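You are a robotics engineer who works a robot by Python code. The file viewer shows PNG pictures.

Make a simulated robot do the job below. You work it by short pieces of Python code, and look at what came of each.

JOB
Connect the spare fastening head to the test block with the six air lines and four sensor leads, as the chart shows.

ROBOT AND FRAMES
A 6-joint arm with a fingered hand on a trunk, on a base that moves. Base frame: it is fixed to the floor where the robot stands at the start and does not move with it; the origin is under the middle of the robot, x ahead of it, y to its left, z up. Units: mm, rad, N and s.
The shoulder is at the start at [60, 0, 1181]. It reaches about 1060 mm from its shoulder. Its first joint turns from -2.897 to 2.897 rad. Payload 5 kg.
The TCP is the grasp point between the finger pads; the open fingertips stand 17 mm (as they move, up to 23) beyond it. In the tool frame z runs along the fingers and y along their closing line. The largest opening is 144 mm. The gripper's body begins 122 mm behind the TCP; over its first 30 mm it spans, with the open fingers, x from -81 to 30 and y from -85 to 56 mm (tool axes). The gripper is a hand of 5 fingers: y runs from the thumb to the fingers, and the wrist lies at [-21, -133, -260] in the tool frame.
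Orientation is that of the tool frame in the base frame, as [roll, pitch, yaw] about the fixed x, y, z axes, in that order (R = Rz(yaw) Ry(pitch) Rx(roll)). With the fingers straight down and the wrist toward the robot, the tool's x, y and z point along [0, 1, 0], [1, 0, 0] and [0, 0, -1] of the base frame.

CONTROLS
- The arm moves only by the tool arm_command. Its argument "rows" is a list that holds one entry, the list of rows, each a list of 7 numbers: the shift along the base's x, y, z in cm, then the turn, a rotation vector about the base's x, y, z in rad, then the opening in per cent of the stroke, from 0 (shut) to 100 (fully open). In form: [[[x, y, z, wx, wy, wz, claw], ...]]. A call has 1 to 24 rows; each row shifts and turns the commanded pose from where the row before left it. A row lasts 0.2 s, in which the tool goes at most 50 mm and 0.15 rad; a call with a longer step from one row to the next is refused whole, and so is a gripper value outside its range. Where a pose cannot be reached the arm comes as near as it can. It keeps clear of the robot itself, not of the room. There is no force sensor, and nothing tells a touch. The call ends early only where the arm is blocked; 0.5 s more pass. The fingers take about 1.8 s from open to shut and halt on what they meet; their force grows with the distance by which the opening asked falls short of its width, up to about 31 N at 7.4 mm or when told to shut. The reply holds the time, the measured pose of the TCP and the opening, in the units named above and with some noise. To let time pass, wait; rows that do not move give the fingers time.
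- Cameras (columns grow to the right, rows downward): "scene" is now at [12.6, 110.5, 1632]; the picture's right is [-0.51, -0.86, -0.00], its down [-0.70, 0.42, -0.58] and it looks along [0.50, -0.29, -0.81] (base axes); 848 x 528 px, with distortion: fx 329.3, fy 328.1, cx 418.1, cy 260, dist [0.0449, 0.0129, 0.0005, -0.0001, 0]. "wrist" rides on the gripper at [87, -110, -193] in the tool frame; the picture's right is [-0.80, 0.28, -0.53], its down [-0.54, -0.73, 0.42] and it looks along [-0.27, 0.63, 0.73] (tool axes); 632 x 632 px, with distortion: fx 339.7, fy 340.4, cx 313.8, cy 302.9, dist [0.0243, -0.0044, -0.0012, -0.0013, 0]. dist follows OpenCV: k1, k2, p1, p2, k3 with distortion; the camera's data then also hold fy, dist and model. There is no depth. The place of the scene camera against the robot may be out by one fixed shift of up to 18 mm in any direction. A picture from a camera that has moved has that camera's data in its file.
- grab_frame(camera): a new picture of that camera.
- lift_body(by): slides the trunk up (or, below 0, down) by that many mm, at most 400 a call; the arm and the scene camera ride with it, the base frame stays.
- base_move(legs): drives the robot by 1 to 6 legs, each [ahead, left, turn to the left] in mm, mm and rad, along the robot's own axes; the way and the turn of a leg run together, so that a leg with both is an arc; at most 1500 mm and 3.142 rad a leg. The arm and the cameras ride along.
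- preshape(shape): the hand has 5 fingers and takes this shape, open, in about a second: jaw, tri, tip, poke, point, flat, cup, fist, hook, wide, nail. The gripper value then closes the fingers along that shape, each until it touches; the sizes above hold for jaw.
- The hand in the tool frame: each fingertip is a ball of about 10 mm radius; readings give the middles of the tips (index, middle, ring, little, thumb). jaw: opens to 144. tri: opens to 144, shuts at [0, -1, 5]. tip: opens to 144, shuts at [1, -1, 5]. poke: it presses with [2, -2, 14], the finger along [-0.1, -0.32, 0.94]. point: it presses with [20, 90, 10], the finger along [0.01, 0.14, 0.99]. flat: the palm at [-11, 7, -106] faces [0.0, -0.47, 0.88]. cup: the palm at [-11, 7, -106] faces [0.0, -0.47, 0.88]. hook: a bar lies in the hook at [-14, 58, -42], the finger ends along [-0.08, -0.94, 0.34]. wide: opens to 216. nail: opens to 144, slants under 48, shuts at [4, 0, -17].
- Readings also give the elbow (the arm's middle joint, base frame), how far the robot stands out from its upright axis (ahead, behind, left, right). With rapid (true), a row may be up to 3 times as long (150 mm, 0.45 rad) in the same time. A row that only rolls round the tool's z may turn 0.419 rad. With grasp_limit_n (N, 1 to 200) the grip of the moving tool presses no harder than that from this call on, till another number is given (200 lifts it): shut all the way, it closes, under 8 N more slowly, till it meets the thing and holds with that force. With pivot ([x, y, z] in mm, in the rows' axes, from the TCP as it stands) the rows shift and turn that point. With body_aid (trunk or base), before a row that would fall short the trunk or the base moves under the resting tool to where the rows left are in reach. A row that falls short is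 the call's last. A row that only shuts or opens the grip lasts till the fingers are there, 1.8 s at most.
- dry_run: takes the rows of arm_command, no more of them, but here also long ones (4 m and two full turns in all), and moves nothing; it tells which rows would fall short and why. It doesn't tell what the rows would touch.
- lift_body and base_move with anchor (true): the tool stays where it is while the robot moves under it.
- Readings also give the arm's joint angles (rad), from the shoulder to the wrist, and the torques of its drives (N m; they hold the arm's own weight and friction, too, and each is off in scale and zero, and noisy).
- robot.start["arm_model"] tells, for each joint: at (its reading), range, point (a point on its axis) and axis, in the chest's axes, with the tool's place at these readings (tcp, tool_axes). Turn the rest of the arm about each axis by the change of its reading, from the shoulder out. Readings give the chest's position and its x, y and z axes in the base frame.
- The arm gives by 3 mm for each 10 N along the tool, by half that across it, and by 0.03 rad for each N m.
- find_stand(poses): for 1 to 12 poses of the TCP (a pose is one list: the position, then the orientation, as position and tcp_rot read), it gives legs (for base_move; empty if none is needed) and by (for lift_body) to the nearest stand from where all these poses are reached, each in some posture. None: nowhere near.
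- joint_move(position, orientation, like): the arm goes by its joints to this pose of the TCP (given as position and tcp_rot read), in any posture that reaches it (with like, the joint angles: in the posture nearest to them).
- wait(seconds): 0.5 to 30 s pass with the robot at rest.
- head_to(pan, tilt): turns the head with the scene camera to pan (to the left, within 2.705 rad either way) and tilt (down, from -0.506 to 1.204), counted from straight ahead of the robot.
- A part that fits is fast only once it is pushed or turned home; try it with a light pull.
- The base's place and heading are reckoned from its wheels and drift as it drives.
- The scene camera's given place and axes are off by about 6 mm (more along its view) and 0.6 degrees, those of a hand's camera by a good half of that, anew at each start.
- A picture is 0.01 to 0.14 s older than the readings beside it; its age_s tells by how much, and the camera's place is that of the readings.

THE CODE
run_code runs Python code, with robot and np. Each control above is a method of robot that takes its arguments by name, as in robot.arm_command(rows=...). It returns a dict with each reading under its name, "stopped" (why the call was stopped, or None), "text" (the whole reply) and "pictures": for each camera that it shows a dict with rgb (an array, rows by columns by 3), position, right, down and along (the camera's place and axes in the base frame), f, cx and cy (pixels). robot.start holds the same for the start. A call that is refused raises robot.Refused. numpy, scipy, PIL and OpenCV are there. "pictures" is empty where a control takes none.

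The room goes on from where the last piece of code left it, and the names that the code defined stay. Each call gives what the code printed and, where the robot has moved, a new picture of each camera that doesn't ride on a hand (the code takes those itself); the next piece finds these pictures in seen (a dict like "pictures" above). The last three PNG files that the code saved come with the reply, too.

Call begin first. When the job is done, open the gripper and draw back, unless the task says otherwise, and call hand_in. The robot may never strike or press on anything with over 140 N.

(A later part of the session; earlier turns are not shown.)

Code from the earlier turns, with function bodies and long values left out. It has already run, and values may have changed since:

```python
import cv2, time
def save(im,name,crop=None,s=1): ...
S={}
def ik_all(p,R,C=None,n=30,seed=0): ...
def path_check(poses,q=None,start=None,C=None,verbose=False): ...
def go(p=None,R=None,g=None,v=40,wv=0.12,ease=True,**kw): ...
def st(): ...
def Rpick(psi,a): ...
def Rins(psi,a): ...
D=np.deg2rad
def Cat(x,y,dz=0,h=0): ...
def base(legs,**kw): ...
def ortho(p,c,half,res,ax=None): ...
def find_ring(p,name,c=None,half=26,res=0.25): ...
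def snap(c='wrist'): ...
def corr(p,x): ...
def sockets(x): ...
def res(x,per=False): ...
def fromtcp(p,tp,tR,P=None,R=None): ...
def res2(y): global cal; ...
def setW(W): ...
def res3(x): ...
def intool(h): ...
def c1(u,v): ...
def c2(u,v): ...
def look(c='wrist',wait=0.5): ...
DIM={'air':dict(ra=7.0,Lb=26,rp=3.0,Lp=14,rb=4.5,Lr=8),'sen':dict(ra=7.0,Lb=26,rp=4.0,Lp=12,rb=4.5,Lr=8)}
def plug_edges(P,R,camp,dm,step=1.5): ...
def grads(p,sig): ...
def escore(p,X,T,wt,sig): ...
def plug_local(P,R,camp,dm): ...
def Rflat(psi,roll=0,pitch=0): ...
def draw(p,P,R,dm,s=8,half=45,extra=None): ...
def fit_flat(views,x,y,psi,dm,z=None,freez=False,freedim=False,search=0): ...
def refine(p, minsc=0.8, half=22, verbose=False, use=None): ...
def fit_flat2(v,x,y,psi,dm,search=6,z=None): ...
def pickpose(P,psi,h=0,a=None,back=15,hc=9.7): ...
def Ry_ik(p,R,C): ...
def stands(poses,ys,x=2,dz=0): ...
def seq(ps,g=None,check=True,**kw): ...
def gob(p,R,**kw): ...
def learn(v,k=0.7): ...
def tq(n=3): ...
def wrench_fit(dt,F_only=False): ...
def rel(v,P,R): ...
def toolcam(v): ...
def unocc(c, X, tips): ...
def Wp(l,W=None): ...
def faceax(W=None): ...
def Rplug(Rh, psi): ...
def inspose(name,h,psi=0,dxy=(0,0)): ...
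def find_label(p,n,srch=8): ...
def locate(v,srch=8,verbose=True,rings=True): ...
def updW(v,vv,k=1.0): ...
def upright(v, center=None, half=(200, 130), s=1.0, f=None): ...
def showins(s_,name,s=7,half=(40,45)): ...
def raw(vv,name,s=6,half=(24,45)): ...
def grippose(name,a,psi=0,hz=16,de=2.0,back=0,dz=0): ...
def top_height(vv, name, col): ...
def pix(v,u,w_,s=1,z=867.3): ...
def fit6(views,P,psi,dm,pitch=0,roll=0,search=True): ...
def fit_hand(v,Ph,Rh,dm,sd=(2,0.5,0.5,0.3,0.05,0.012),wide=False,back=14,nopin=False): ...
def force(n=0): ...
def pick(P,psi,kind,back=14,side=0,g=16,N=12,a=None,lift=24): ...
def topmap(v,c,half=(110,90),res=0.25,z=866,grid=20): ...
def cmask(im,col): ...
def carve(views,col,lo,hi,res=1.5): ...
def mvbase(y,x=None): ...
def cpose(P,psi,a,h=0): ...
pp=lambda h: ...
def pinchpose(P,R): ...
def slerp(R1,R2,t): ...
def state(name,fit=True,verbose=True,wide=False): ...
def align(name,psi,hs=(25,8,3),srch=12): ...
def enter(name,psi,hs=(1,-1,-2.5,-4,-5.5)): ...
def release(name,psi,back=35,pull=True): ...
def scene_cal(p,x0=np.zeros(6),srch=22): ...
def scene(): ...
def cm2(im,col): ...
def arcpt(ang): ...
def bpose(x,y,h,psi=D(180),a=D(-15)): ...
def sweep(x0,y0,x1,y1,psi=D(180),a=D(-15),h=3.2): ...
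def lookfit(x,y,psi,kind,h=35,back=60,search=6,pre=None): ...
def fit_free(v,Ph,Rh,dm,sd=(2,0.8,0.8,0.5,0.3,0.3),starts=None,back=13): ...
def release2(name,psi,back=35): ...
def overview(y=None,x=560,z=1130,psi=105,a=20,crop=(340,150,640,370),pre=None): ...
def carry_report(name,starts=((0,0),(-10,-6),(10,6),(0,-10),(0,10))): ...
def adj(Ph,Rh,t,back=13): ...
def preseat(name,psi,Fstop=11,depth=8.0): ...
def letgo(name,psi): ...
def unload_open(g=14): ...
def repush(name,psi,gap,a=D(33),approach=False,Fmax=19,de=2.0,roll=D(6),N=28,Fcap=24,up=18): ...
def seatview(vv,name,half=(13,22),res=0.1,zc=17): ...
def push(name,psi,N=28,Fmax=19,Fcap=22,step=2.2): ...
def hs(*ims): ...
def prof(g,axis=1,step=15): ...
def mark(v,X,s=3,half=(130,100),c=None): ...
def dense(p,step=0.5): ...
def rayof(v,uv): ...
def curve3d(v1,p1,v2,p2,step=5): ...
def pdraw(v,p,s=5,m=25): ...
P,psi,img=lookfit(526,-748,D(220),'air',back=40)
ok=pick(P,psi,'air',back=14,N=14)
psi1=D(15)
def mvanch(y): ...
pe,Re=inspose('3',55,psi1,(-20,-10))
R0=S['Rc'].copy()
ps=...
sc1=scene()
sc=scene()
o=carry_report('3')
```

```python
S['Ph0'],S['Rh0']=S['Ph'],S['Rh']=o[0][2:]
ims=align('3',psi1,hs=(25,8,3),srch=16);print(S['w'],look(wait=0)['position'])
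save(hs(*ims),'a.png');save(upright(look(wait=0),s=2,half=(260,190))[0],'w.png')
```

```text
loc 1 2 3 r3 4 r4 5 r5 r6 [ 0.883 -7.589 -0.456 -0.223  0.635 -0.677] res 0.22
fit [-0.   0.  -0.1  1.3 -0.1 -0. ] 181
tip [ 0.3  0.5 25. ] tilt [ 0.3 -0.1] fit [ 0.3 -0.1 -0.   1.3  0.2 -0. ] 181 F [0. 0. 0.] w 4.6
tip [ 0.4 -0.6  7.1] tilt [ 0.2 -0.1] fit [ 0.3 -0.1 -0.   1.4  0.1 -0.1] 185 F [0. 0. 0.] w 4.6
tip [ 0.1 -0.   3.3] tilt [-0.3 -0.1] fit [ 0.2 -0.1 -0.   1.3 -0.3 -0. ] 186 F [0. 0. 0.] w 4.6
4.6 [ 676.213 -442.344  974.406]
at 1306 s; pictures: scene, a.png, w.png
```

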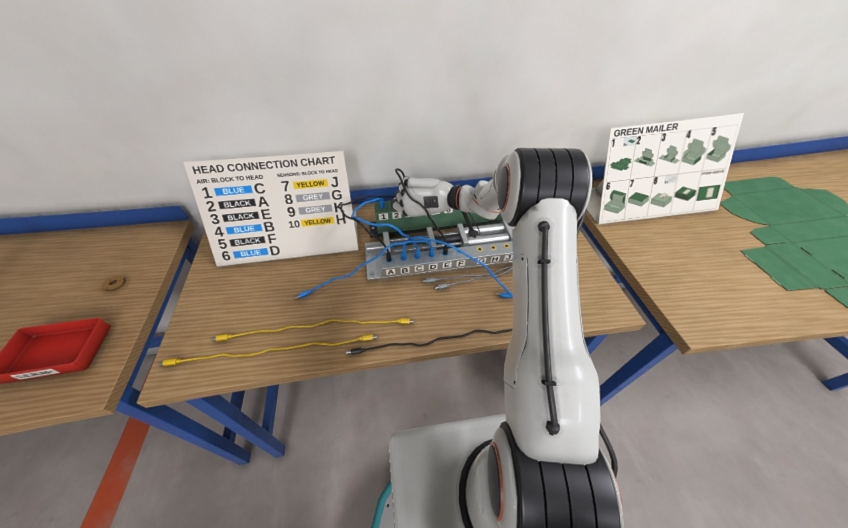

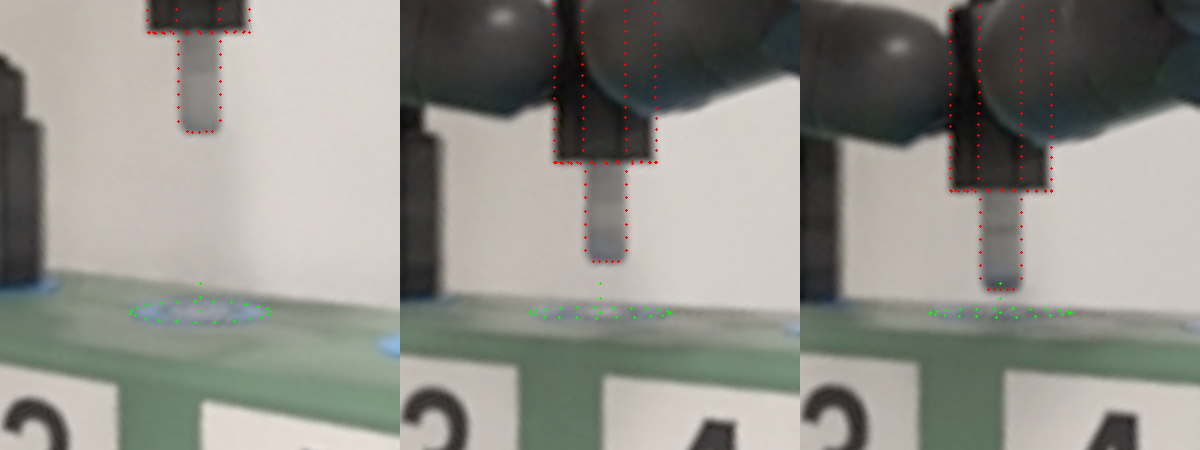

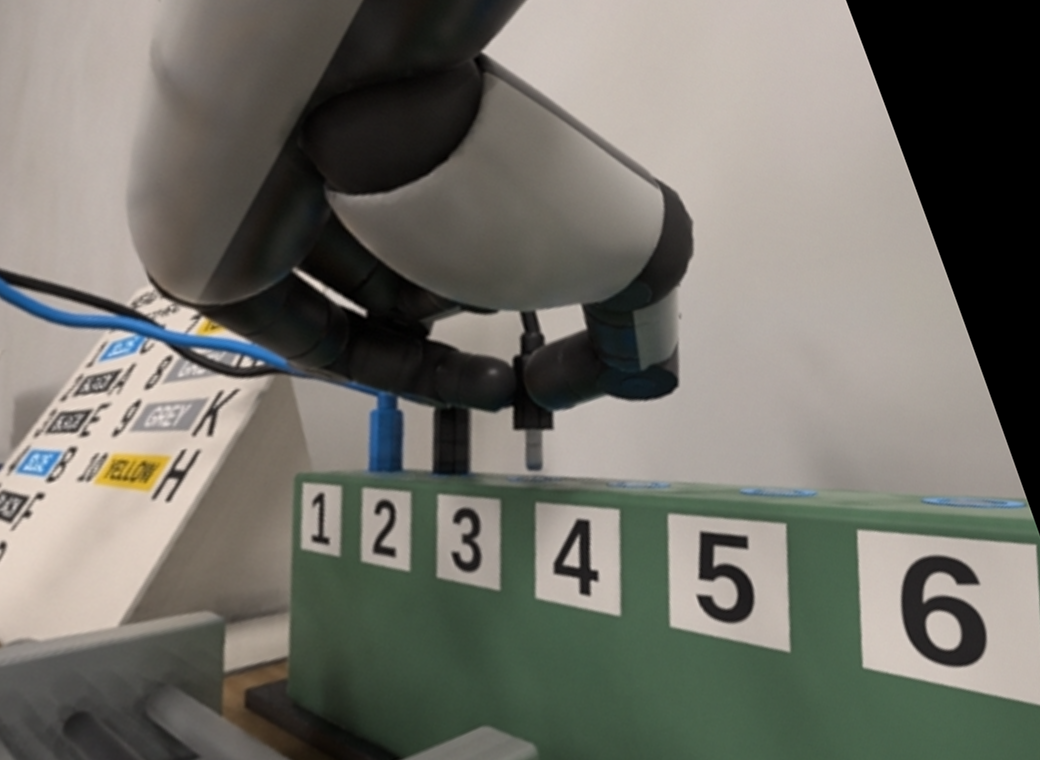

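```python
ims=enter('3',psi1)
ims+=preseat('3',psi1,Fstop=9,depth=9)
save(hs(*ims[-9:]),'a.png')
```

```text
1 [0. 0.] tip [-0.9  0.3  0.7] tilt [-0.2  0.4] F [-0.  -0.2  0.1] w 4.6
-1 [0. 0.] tip [-1.   0.3 -0.1] tilt [-0.3  0.3] F [-0.5 -1.1  1.3] w 4.6
-2.5 [0. 0.] tip [-0.5  0.3 -2.4] tilt [-0.2  0.3] F [-0.2 -1.2  0.7] w 4.8
-4 [0. 0.] tip [ 0.  -0.3 -3.5] tilt [-0.3  0.3] F [-0.5  0.   2.7] w 4.6
-5.5 [0. 0.] tip [-0.  -0.3 -4.5] tilt [-0.3  0.3] F [-0.5  0.   3.9] w 4.6
-7.3 [0. 0.] tip [ 0.3  0.2 -5.6] tilt [-0.2  0.3] F [-1.2 -1.5  5. ] w 4.6
-9.1 [0. 0.] tip [ 0.2 -0.2 -7.4] tilt [-0.2  0.3] F [-1.8 -1.2  5.6] w 4.7
-10.9 [-0.4 -0.2] tip [-0.4 -0.5 -8.4] tilt [-0.1  0.3] F [-0.9 -1.3  7.3] w 4.7
-12.7 [-0.4 -0.2] tip [-0.7 -0.6 -9. ] tilt [-0.1  0.3] F [-0.2 -0.9  7.8] w 4.7
-14.5 [-0.4 -0.2] tip [-0.2 -0.5 -9.7] tilt [-0.1  0.3] F [-2.5 -2.1 10.7] w 5.0
at 1319 s; pictures: scene, a.png
```

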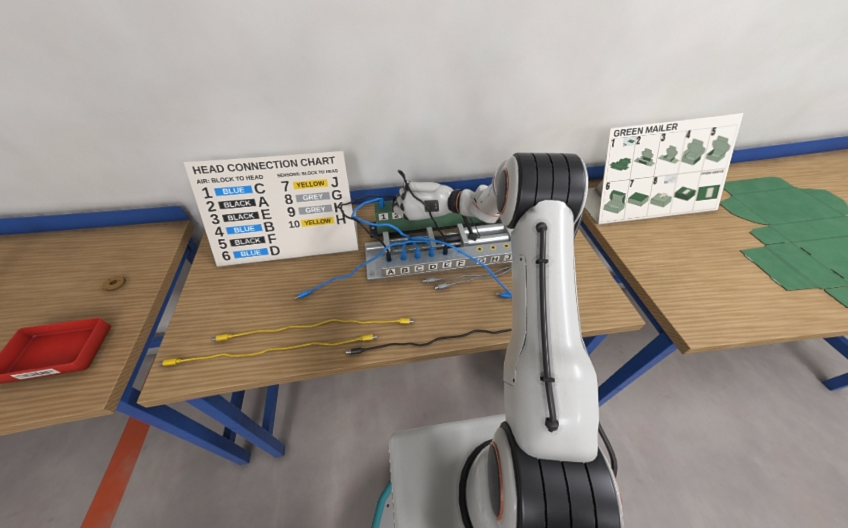

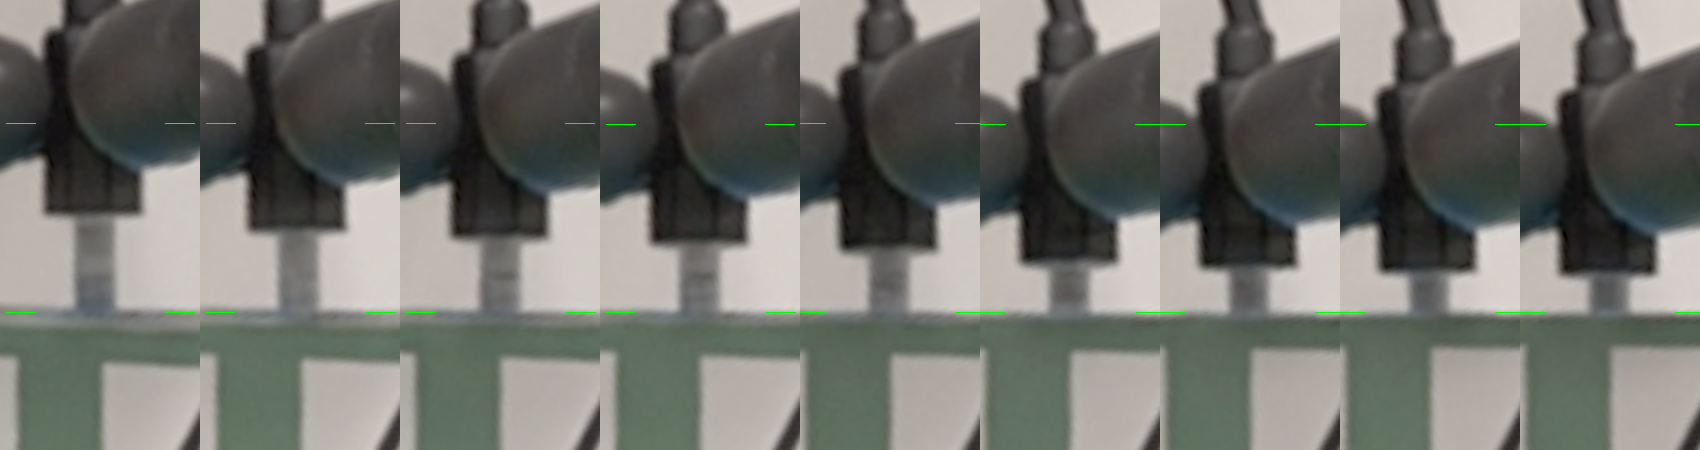

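```python
ims=push('3',psi1)
save(hs(*ims[-9:]),'a.png')
```

```text
-16.7 [-0.9 -0.7] tip [ -0.7  -0.9 -11.3] tilt [-0.1  0.3] F [-1.7 -1.1 12.3] w 3.6
-18.9 [-0.7 -0.4] tip [ -0.8  -0.9 -14.3] tilt [-0.1  0.3] F [-0.6 -2.7 10.1] w 3.6
-21.1 [-0.4 -0.1] tip [ -0.7  -1.2 -15.2] tilt [-0.1  0.2] F [-3.2 -2.6 12.6] w 3.6
-23.3 [-0.2  0.3] tip [ -0.8  -1.2 -15.3] tilt [0.  0.3] F [-2.3 -2.6 15.5] w 3.5
-25.5 [0.1 0.8] tip [ -0.5  -0.9 -17.6] tilt [-0.   0.4] F [-3.8 -4.2 16.5] w 3.6
-27.7 [0.1 1. ] tip [ -0.4  -0.9 -18.4] tilt [-0.   0.4] F [-5.  -4.5 18.4] w 3.9
at 1326 s; pictures: scene, a.png
```

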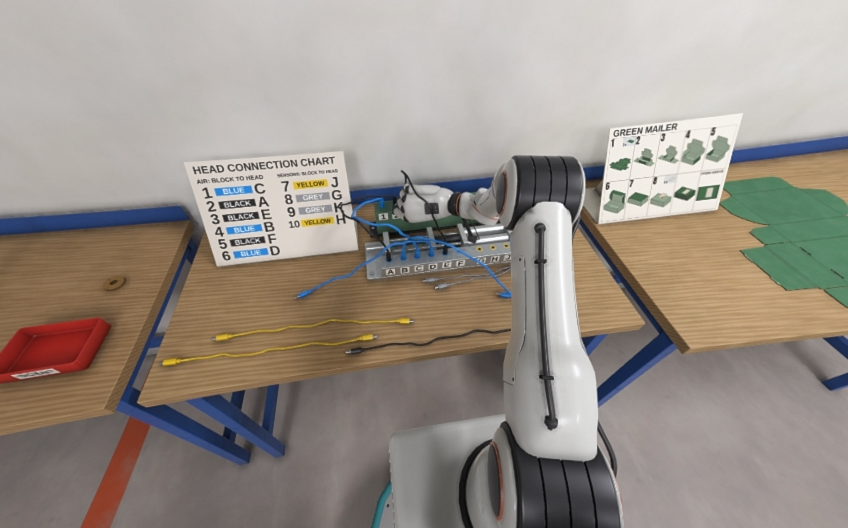

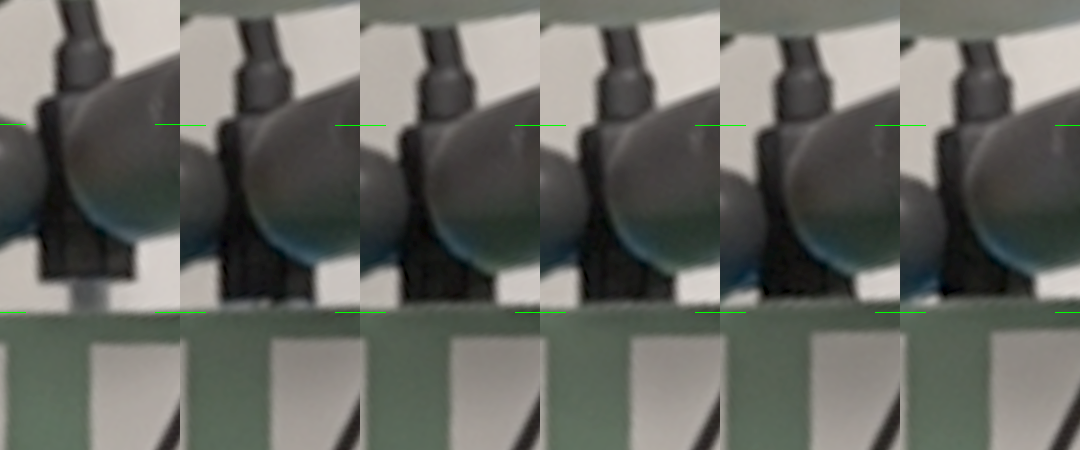

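```python
S['dxy']*=0.3;ims,vv=release('3',psi1,back=20)
sc=scene();save(hs(seatview(vv,'3'),cv2.resize(sc['rgb'][130:300,320:540],None,fx=4,fy=4,interpolation=cv2.INTER_CUBIC),look(wait=0)['rgb']),'w.png')
```

```text
unload -21.7 7.5; unload -18.8 3.7; unload -17.1 -0.3; unload -16.3 -0.5; unload -15.5 -2.3;
at 1335 s; pictures: scene, w.png
```

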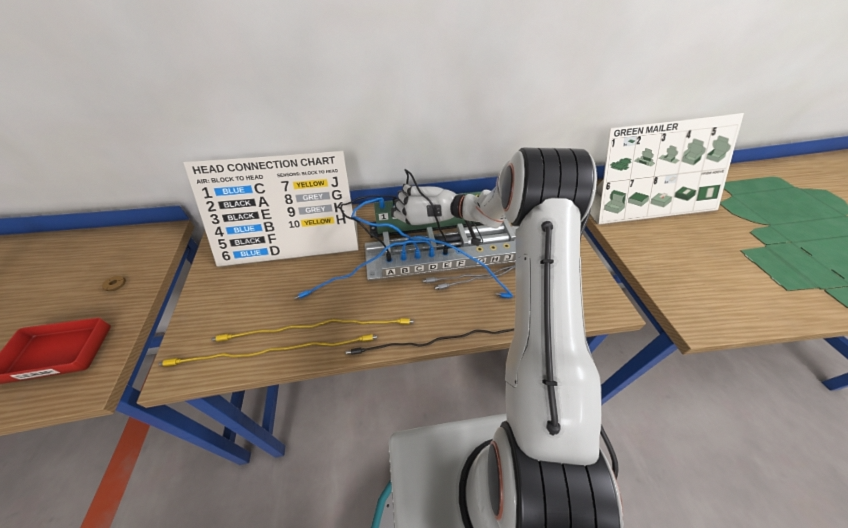

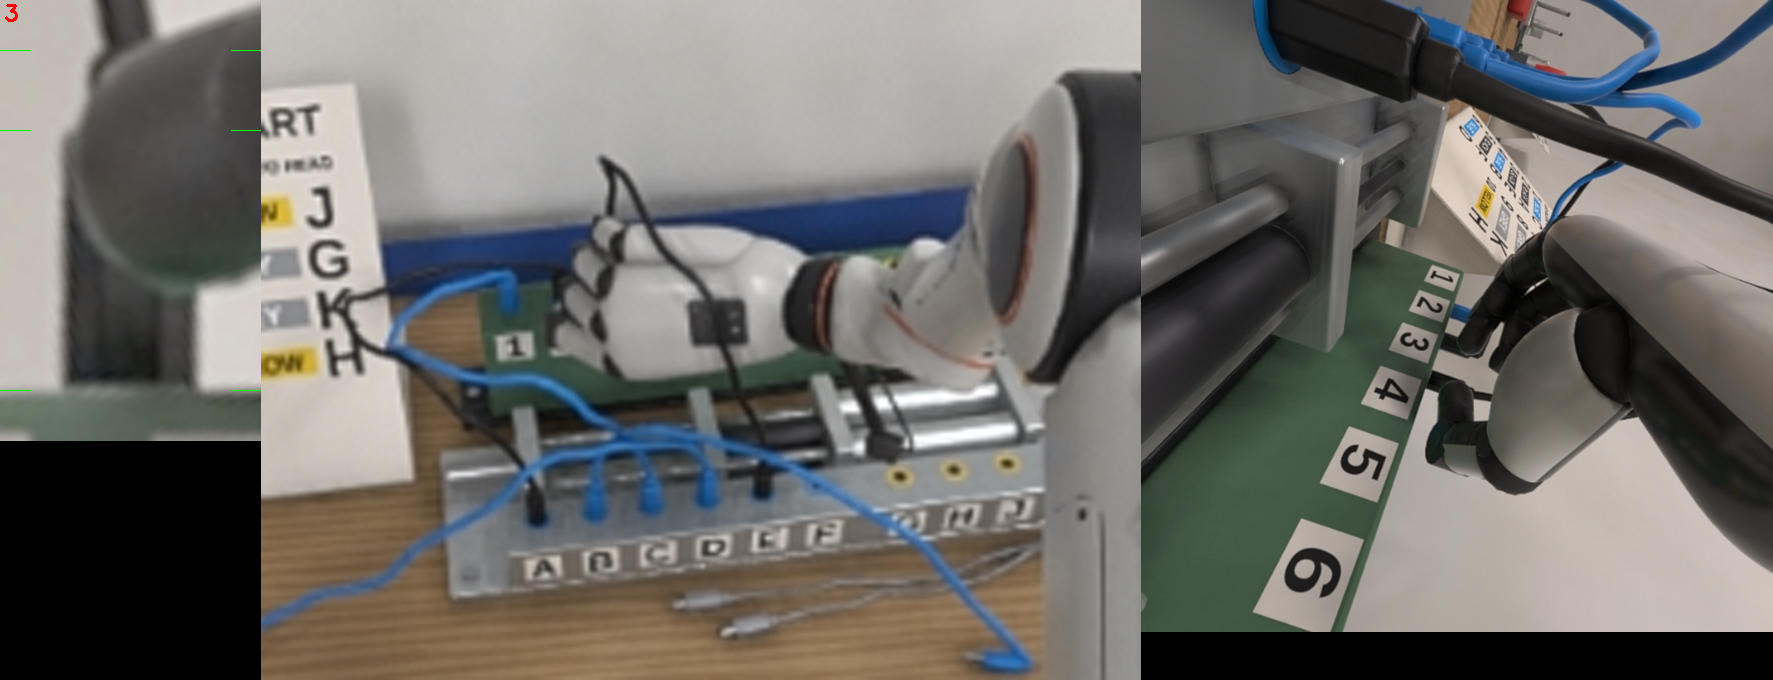

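```python
e=np.array([np.cos(psi1),np.sin(psi1),0]);p0=S['pc'].copy();R0=S['Rc'].copy()
seq([(p0-e*12+[0,0,8],R0),(p0-e*15+[0,-60,12],R0)],v=10);v=look();vv=locate(v,5,False);i3=seatview(vv,'3');sc1=scene()
seq([(p0-e*15+[0,-200,25],R0)],v=15);robot.wait(seconds=1);sc=scene();v=look()
save(hs(*[cv2.resize(x['rgb'][130:300,320:540],None,fx=3.5,fy=3.5,interpolation=cv2.INTER_CUBIC) for x in (sc1,sc)],i3),'a.png');save(upright(v,(780,-340,1020),s=1.5,half=(260,220))[0],'w.png')
```

```text
at 1343 s; pictures: scene, a.png, w.png
```

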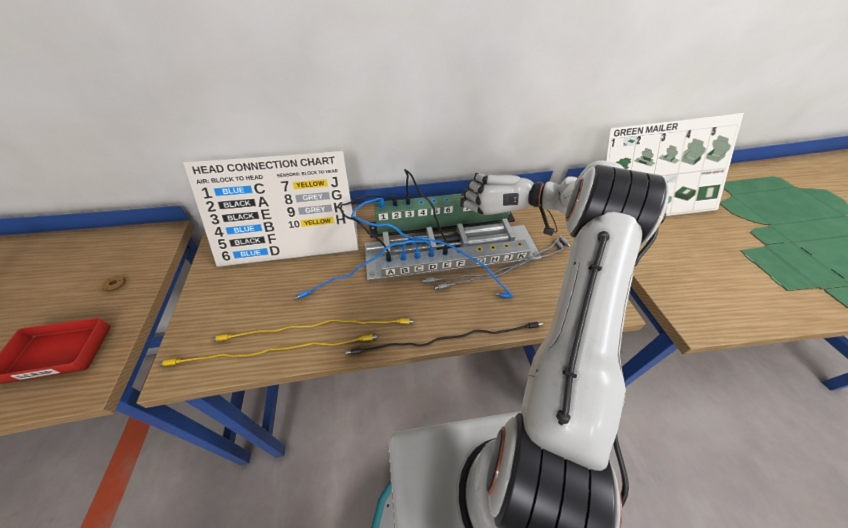

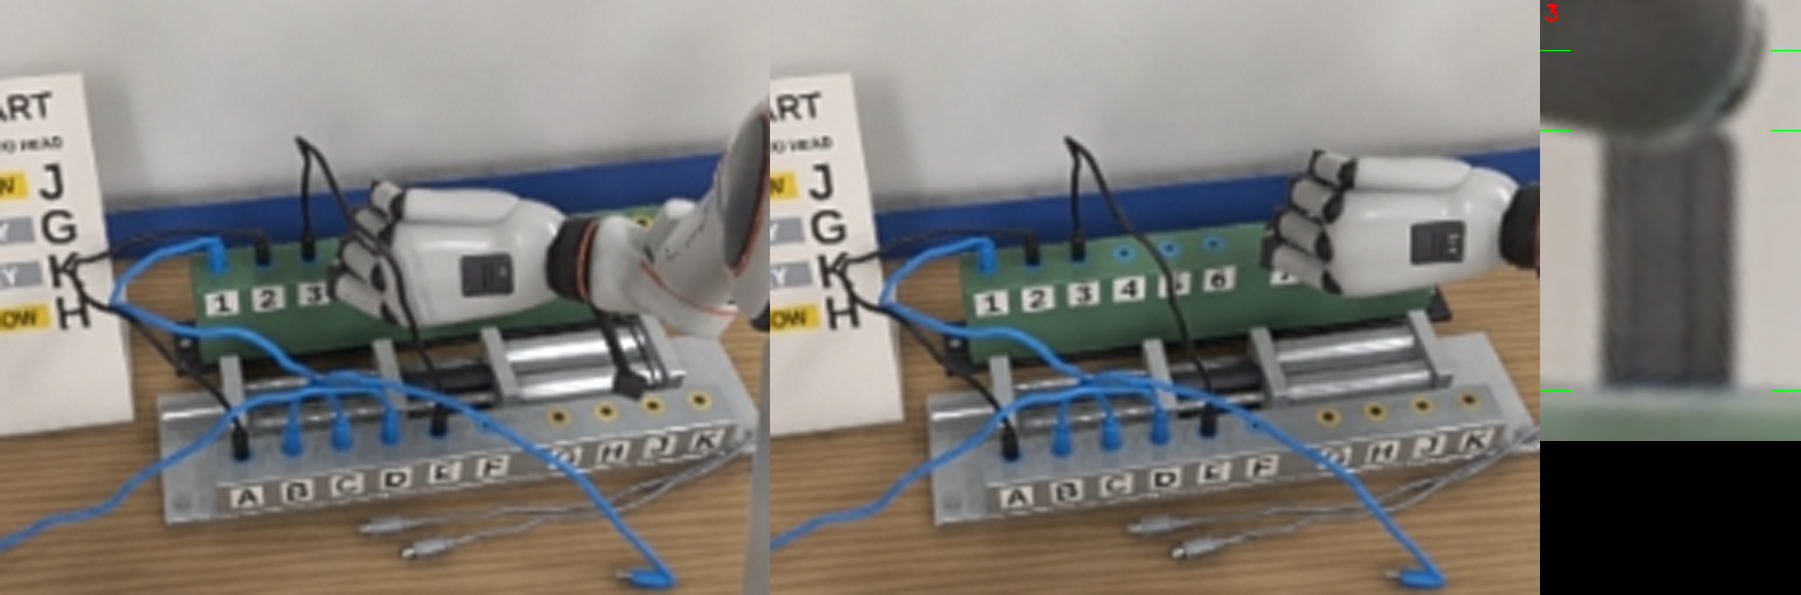

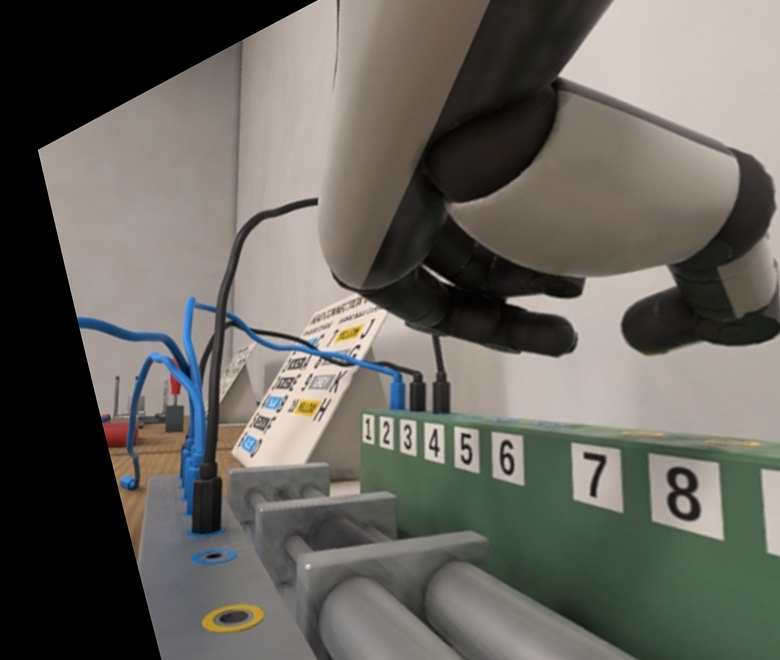

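```python
seq([(S['pc']+[-20,-60,110],S['Rc']),pinchpose([600,-620,1120],Rpick(D(180),D(-30)))],v=30)
mvanch(-600)
seq([pinchpose([470,-600,990],Rpick(D(165),D(-25)))],v=30);v1=look()
vv=locate(v1,12)
if vv: updW(v1,vv)
Pc=np.array([540,-490,895.])
seq([pinchpose([510,-550,1030],Rpick(D(210),D(-15))),cpose(Pc+[10,-30,0],D(240),D(-12),90)],v=30);v2=look();learn(v2,1)
g=carve([v1,v2],'blue',(480,-570,862),(600,-440,980),1.0);prof(g,step=8)
save(hs(v1['rgb'],v2['rgb']),'w.png')
```

```text
[-1.1, -611.6, -0.006]
None [ 609.5 -625.1 1108.5]
 loc A B C D E [ 1.848  6.573  0.274  0.775 -0.375  0.542] res 0.07
-462 [ 544. -463.  961.] [543. 957.] [545. 963.] 10
-470 [ 543. -470.  956.] [540. 945.] [545. 966.] 215
-478 [ 541. -478.  944.] [538. 935.] [544. 953.] 172
-486 [ 538. -486.  934.] [535. 922.] [541. 944.] 220
-494 [ 537. -494.  922.] [534. 911.] [540. 935.] 205
-502 [ 534. -502.  912.] [531. 901.] [538. 922.] 190
-510 [ 523. -510.  870.] [514. 862.] [534. 914.] 557
-518 [ 521. -518.  871.] [511. 862.] [530. 905.] 808
-526 [ 521. -526.  874.] [509. 862.] [530. 895.] 1085
-534 [ 516. -534.  872.] [508. 862.] [524. 889.] 838
-542 [ 513. -542.  869.] [508. 862.] [518. 882.] 277
at 1361 s; pictures: scene, w.png
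```

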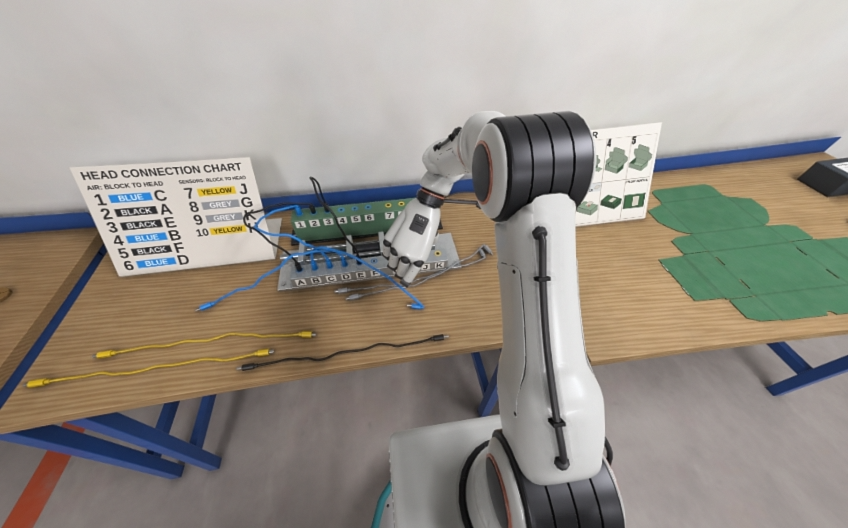

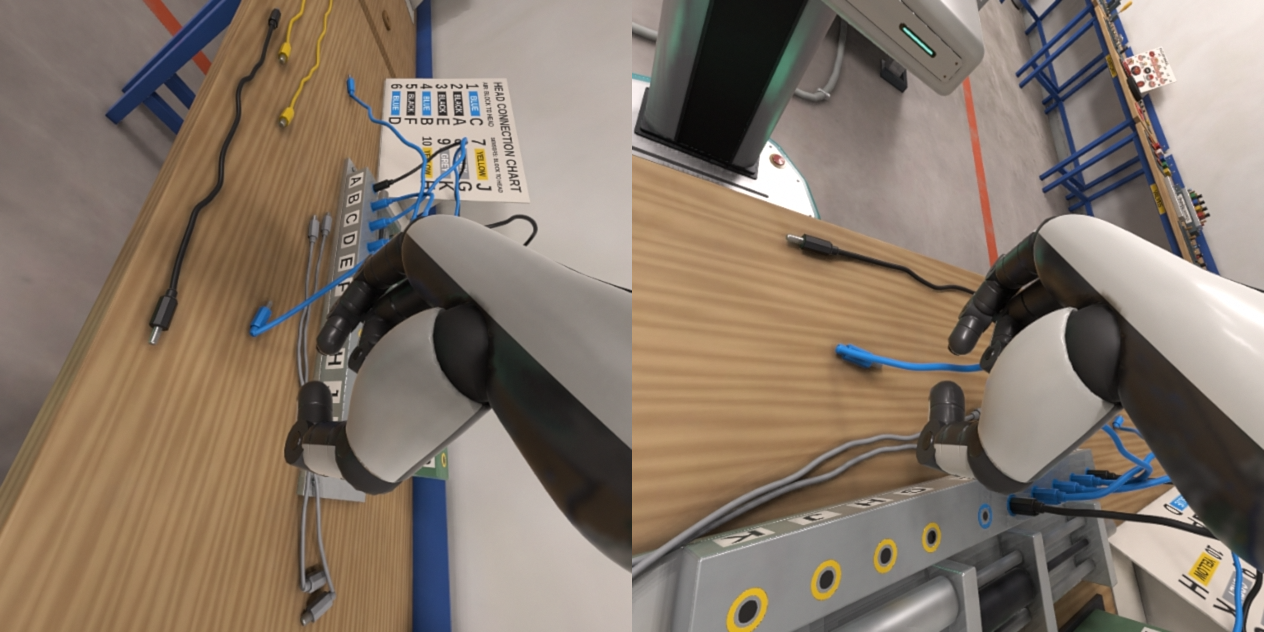

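```python
def relay(Pc,Pe,psc,ac,head,hup=62,htouch=44,L=55):
    gob(*cpose(Pc,psc,ac,30),g=16,v=12);vv_=look();learn(vv_,0.8);gob(*cpose(Pc,psc,ac,10),v=6);gob(*cpose(Pc,psc,ac,-2.5),v=4);va=look()
    go(g=0,grasp_limit_n=8);gob(*cpose(Pc,psc,ac,45),v=8);off=L*np.array([np.cos(head),np.sin(head),0])
    gob(*cpose(Pe+0.5*off,psc,ac,hup),v=8);vb=look()
    for f,h in ((1,hup),(1,htouch),(0.6,htouch*0.77),(0.3,htouch*0.41),(0.1,4),(0,-2.5)): gob(*cpose(Pe+f*off,psc,ac,h),v=6)
    vc=look();go(g=16,grasp_limit_n=5);gob(*cpose(Pe,psc,ac,50),v=8);vd=look()
    save(hs(*[upright(x,half=(130,110),s=1.8)[0] for x in (va,vb,vc,vd)]),'w.png');c=Pe+0.9*off;save(topmap(vd,c[:2],half=(90,80),res=0.25),'t.png');return vd
vd=relay(np.array([534.,-502,912]),np.array([542.,-520,905]),D(245),D(-20),D(228),hup=70,htouch=50,L=50)
```

```text
at 1387 s; pictures: scene, w.png, t.png
```

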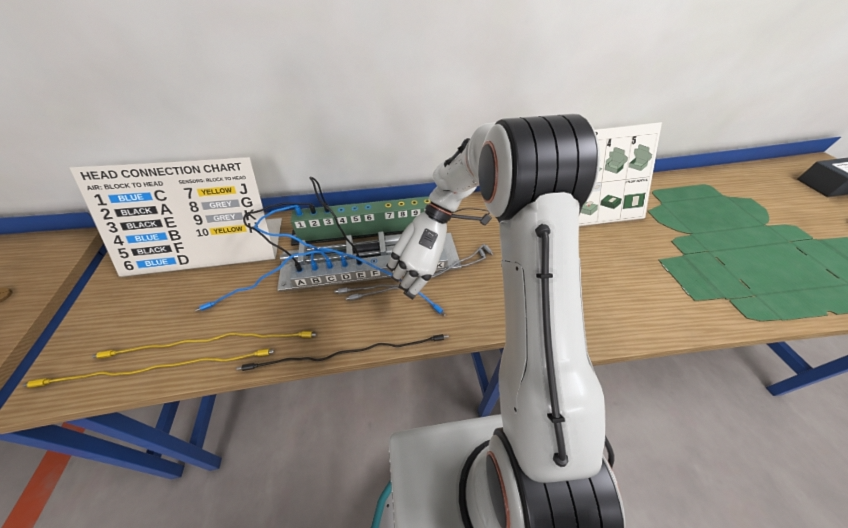

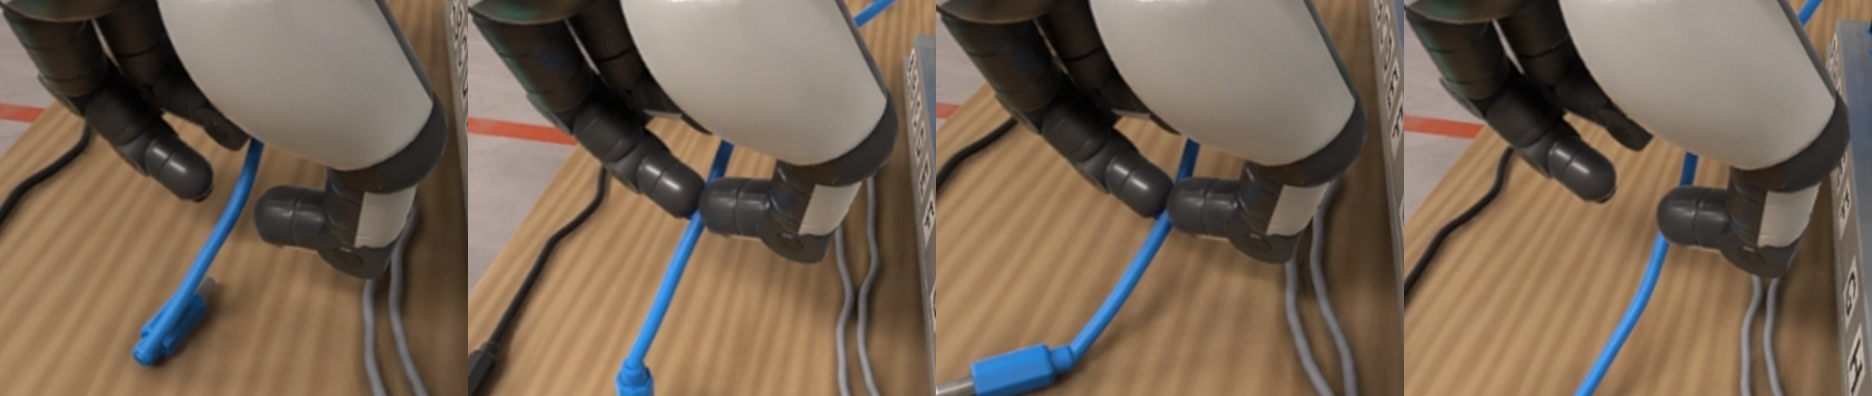

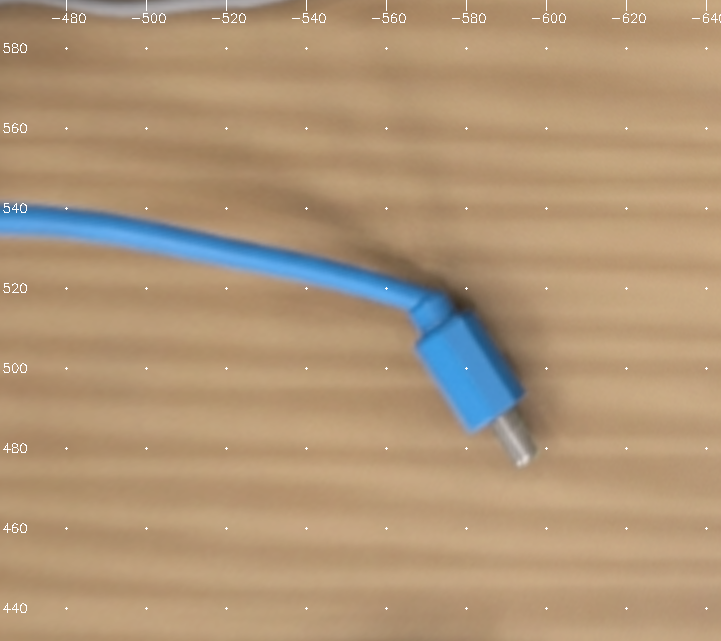

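```python
def descend(P,psi,kind,hs_=(60,40,25,15,9),a=None,back=14):
    ims=[]
    for h in hs_:
        gob(*pickpose(P,psi,h,back=back,a=a),g=16,v=12,wv=0.08);v=look();learn(v,0.7);P1,psi1_,sc=fit_flat2(v,P[0],P[1],psi,DIM[kind],search=6)
        print(h,P1.round(1),round(np.rad2deg(psi1_),1),round(sc));ims.append(draw(v,P1,Rflat(psi1_),DIM[kind],s=4,half=45))
        if sc>70: P,psi=P1,psi1_
    save(hs(*ims),'b.png');return P,psi
P,psi,sc_=fit_flat2(vd,489,-588,D(210),DIM['air'],search=6);print(P,np.rad2deg(psi),sc_)
seq([pickpose(P,psi,110,a=D(10))],v=20)
P,psi=descend(P,psi,'air')
```

```text
[ 488.693 -587.958  867.3  ] 210.3284121275892 110.85261477350828
60 [ 490.  -588.4  867.3] 202.1 68
40 [ 489.3 -587.7  867.3] 209.2 71
25 [ 486.5 -589.7  867.3] 202.4 87
15 [ 480.4 -591.3  867.3] 190.0 96
9 [ 487.3 -588.8  867.3] 178.4 95
at 1397 s; pictures: scene, b.png
```

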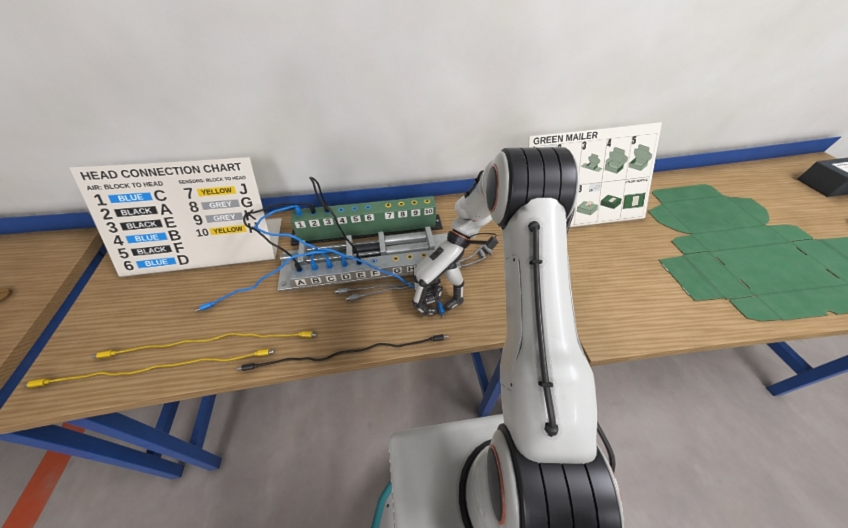

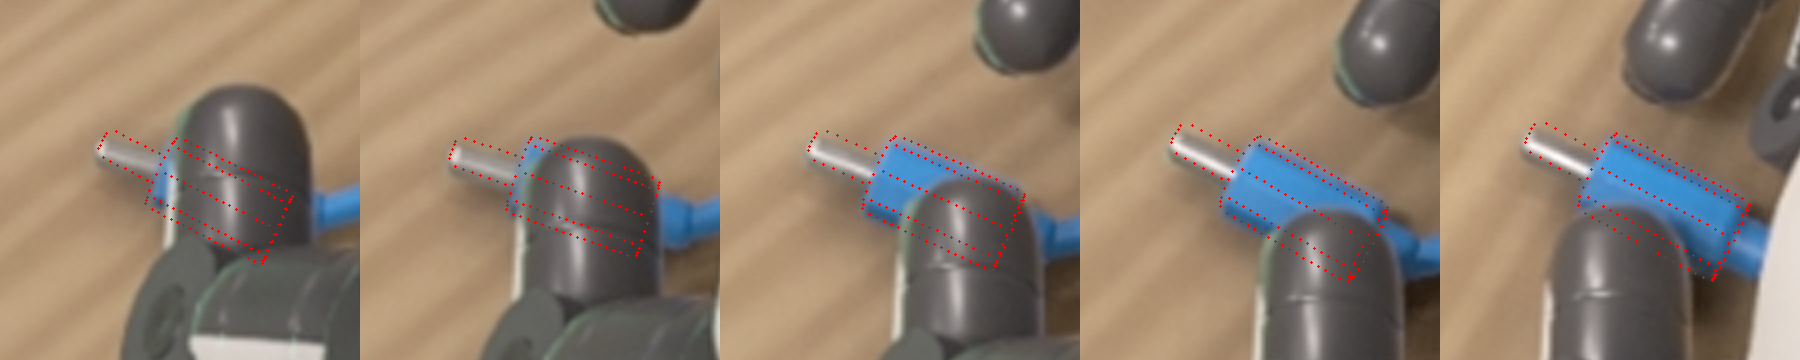

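```python
def pick2(P,psi,kind,psih=None,back=14,N=14,a=None,lift=24):
    dm=DIM[kind];S['dm']=dm;psih=psi if psih is None else psih
    def pp(h):
        c=P-back*np.array([np.cos(psi),np.sin(psi),0]);return pickpose(c,psih,h,back=0,a=a)
    gob(*pp(9),v=5,wv=0.05,grasp_limit_n=5);S['t0']=tq(2)
    for h in (5,2.5,0.9,-0.6,-2):
        gob(*pp(h),v=5,wv=0.05);v=look();F=force();P1,ps1,sc=fit_flat2(v,P[0],P[1],psi,dm,search=4);print(' h',h,(v['tp']-pp(h)[0]).round(1),F.round(1),P1.round(1),round(np.rad2deg(ps1),1),round(sc))
        if sc>80 and h>2: P,psi=P1,ps1
        if F[2]>2.5: break
    i0=draw(v,P,Rflat(psi),dm,s=6,half=40)
    if h>3:
        print('early touch');save(i0,'a.png');save(v,'w.png');return False
    go(g=0,grasp_limit_n=5);v=look();print(' shut',v['width'],v['tips'][0],v['tips'][4],force())
    P1,ps1,sc=fit_flat2(v,P[0],P[1],(psi+psih)/2,dm,search=4);print(' flat',P1,np.rad2deg(ps1),sc)
    mid=v['tp']+v['tR']@((v['tips'][0]+v['tips'][4])/2);nn=np.array([np.sin(ps1),-np.cos(ps1),0])
    c=toolcam(v);Ph,Rh=rel(v,P1,Rflat(ps1));Ph,Rh,t,sc=fit_hand(v,Ph,Rh,dm,sd=(3,1.5,0.05,0.03,0.003,0.1));print(' table fit',t,round(sc),Ph,Rh[:,0])
    S['Ph0'],S['Rh0']=Ph,Rh;i1=draw(c,Ph,Rh,dm,s=6,half=40)
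    gob(*pp(lift),v=8);go(g=0,grasp_limit_n=N);v=look()
    P_,R_,t,sc=fit_hand(v,Ph,Rh,dm);print(' lifted',v['width'],v['tips'][0],v['tips'][4],t,round(sc));S['Ph'],S['Rh']=P_,R_
    save(np.hstack([i0,i1,draw(toolcam(v),P_,R_,dm,s=6,half=40)]),'a.png')
    return np.linalg.norm(v['tips'][0]-v['tips'][4])>23
print(pick2(P,psi,'air',psih=D(184)))
```

```text
h 5 [-0.3 -0.6 -0.2] [ 0.3 -0.   0. ] [ 498.8 -592.1  867.3] 179.7 79
 h 2.5 [-0.6 -0.2 -1.2] [ 0.6 -0.4  0.1] [ 498.5 -587.1  867.3] 171.9 77
 h 0.9 [ 0.7 -0.7  0.4] [ 0.7 -0.2  2.3] [ 499.8 -587.   867.3] 173.4 76
 h -0.6 [ 0.2 -0.4  2. ] [ 1.  -0.8  5.7] [ 498.9 -586.9  867.3] 175.3 80
 shut 4.1 [  5.    8.7 -15.9] [  3.9 -16.1 -17.9] [-0.369 -2.213  5.157]
 flat [ 499.169 -580.061  867.3  ] 174.33849933052568 81.53713243242673
 table fit [-0.017  0.26  -0.003  0.292  0.011 -1.029] 111 [  3.541   9.487 -13.636] [0.876 0.185 0.445]
 lifted 0.3 [  5.4   5.2 -16.3] [  3.  -10.2 -18.1] [ 0.032  0.415 -0.354 -1.775  1.931  0.624] 68
False
at 1408 s; pictures: scene, a.png
```

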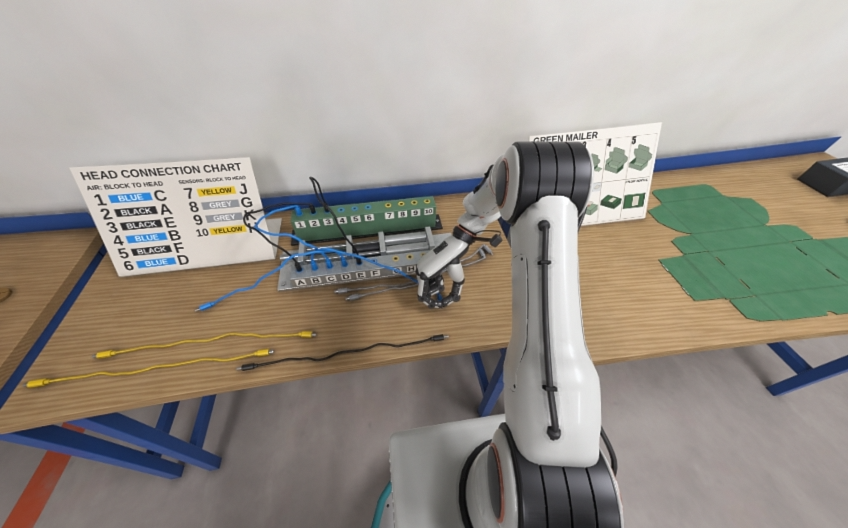

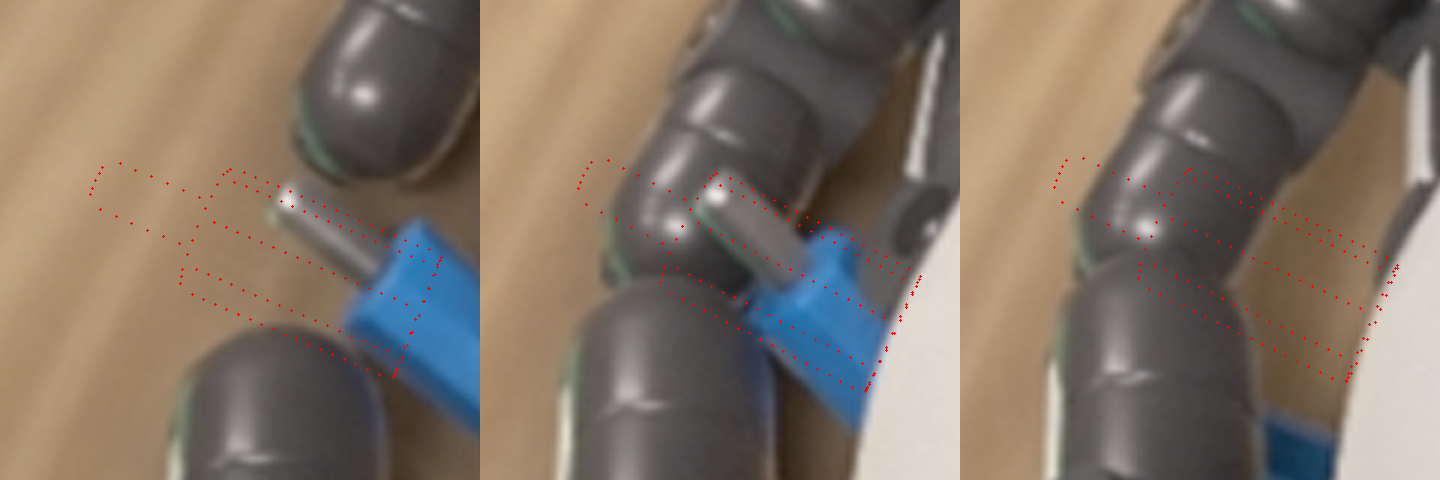

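```python
go(g=16,grasp_limit_n=5);seq([(S['pc']+[0,0,70],S['Rc']),pinchpose([520,-660,990],Rpick(D(175),D(0)))],v=15);v=look()
save(hs(v['rgb'],topmap(v,(520,-580),half=(100,79),res=0.25)),'w.png')
```

```text
at 1414 s; pictures: scene, w.png
```

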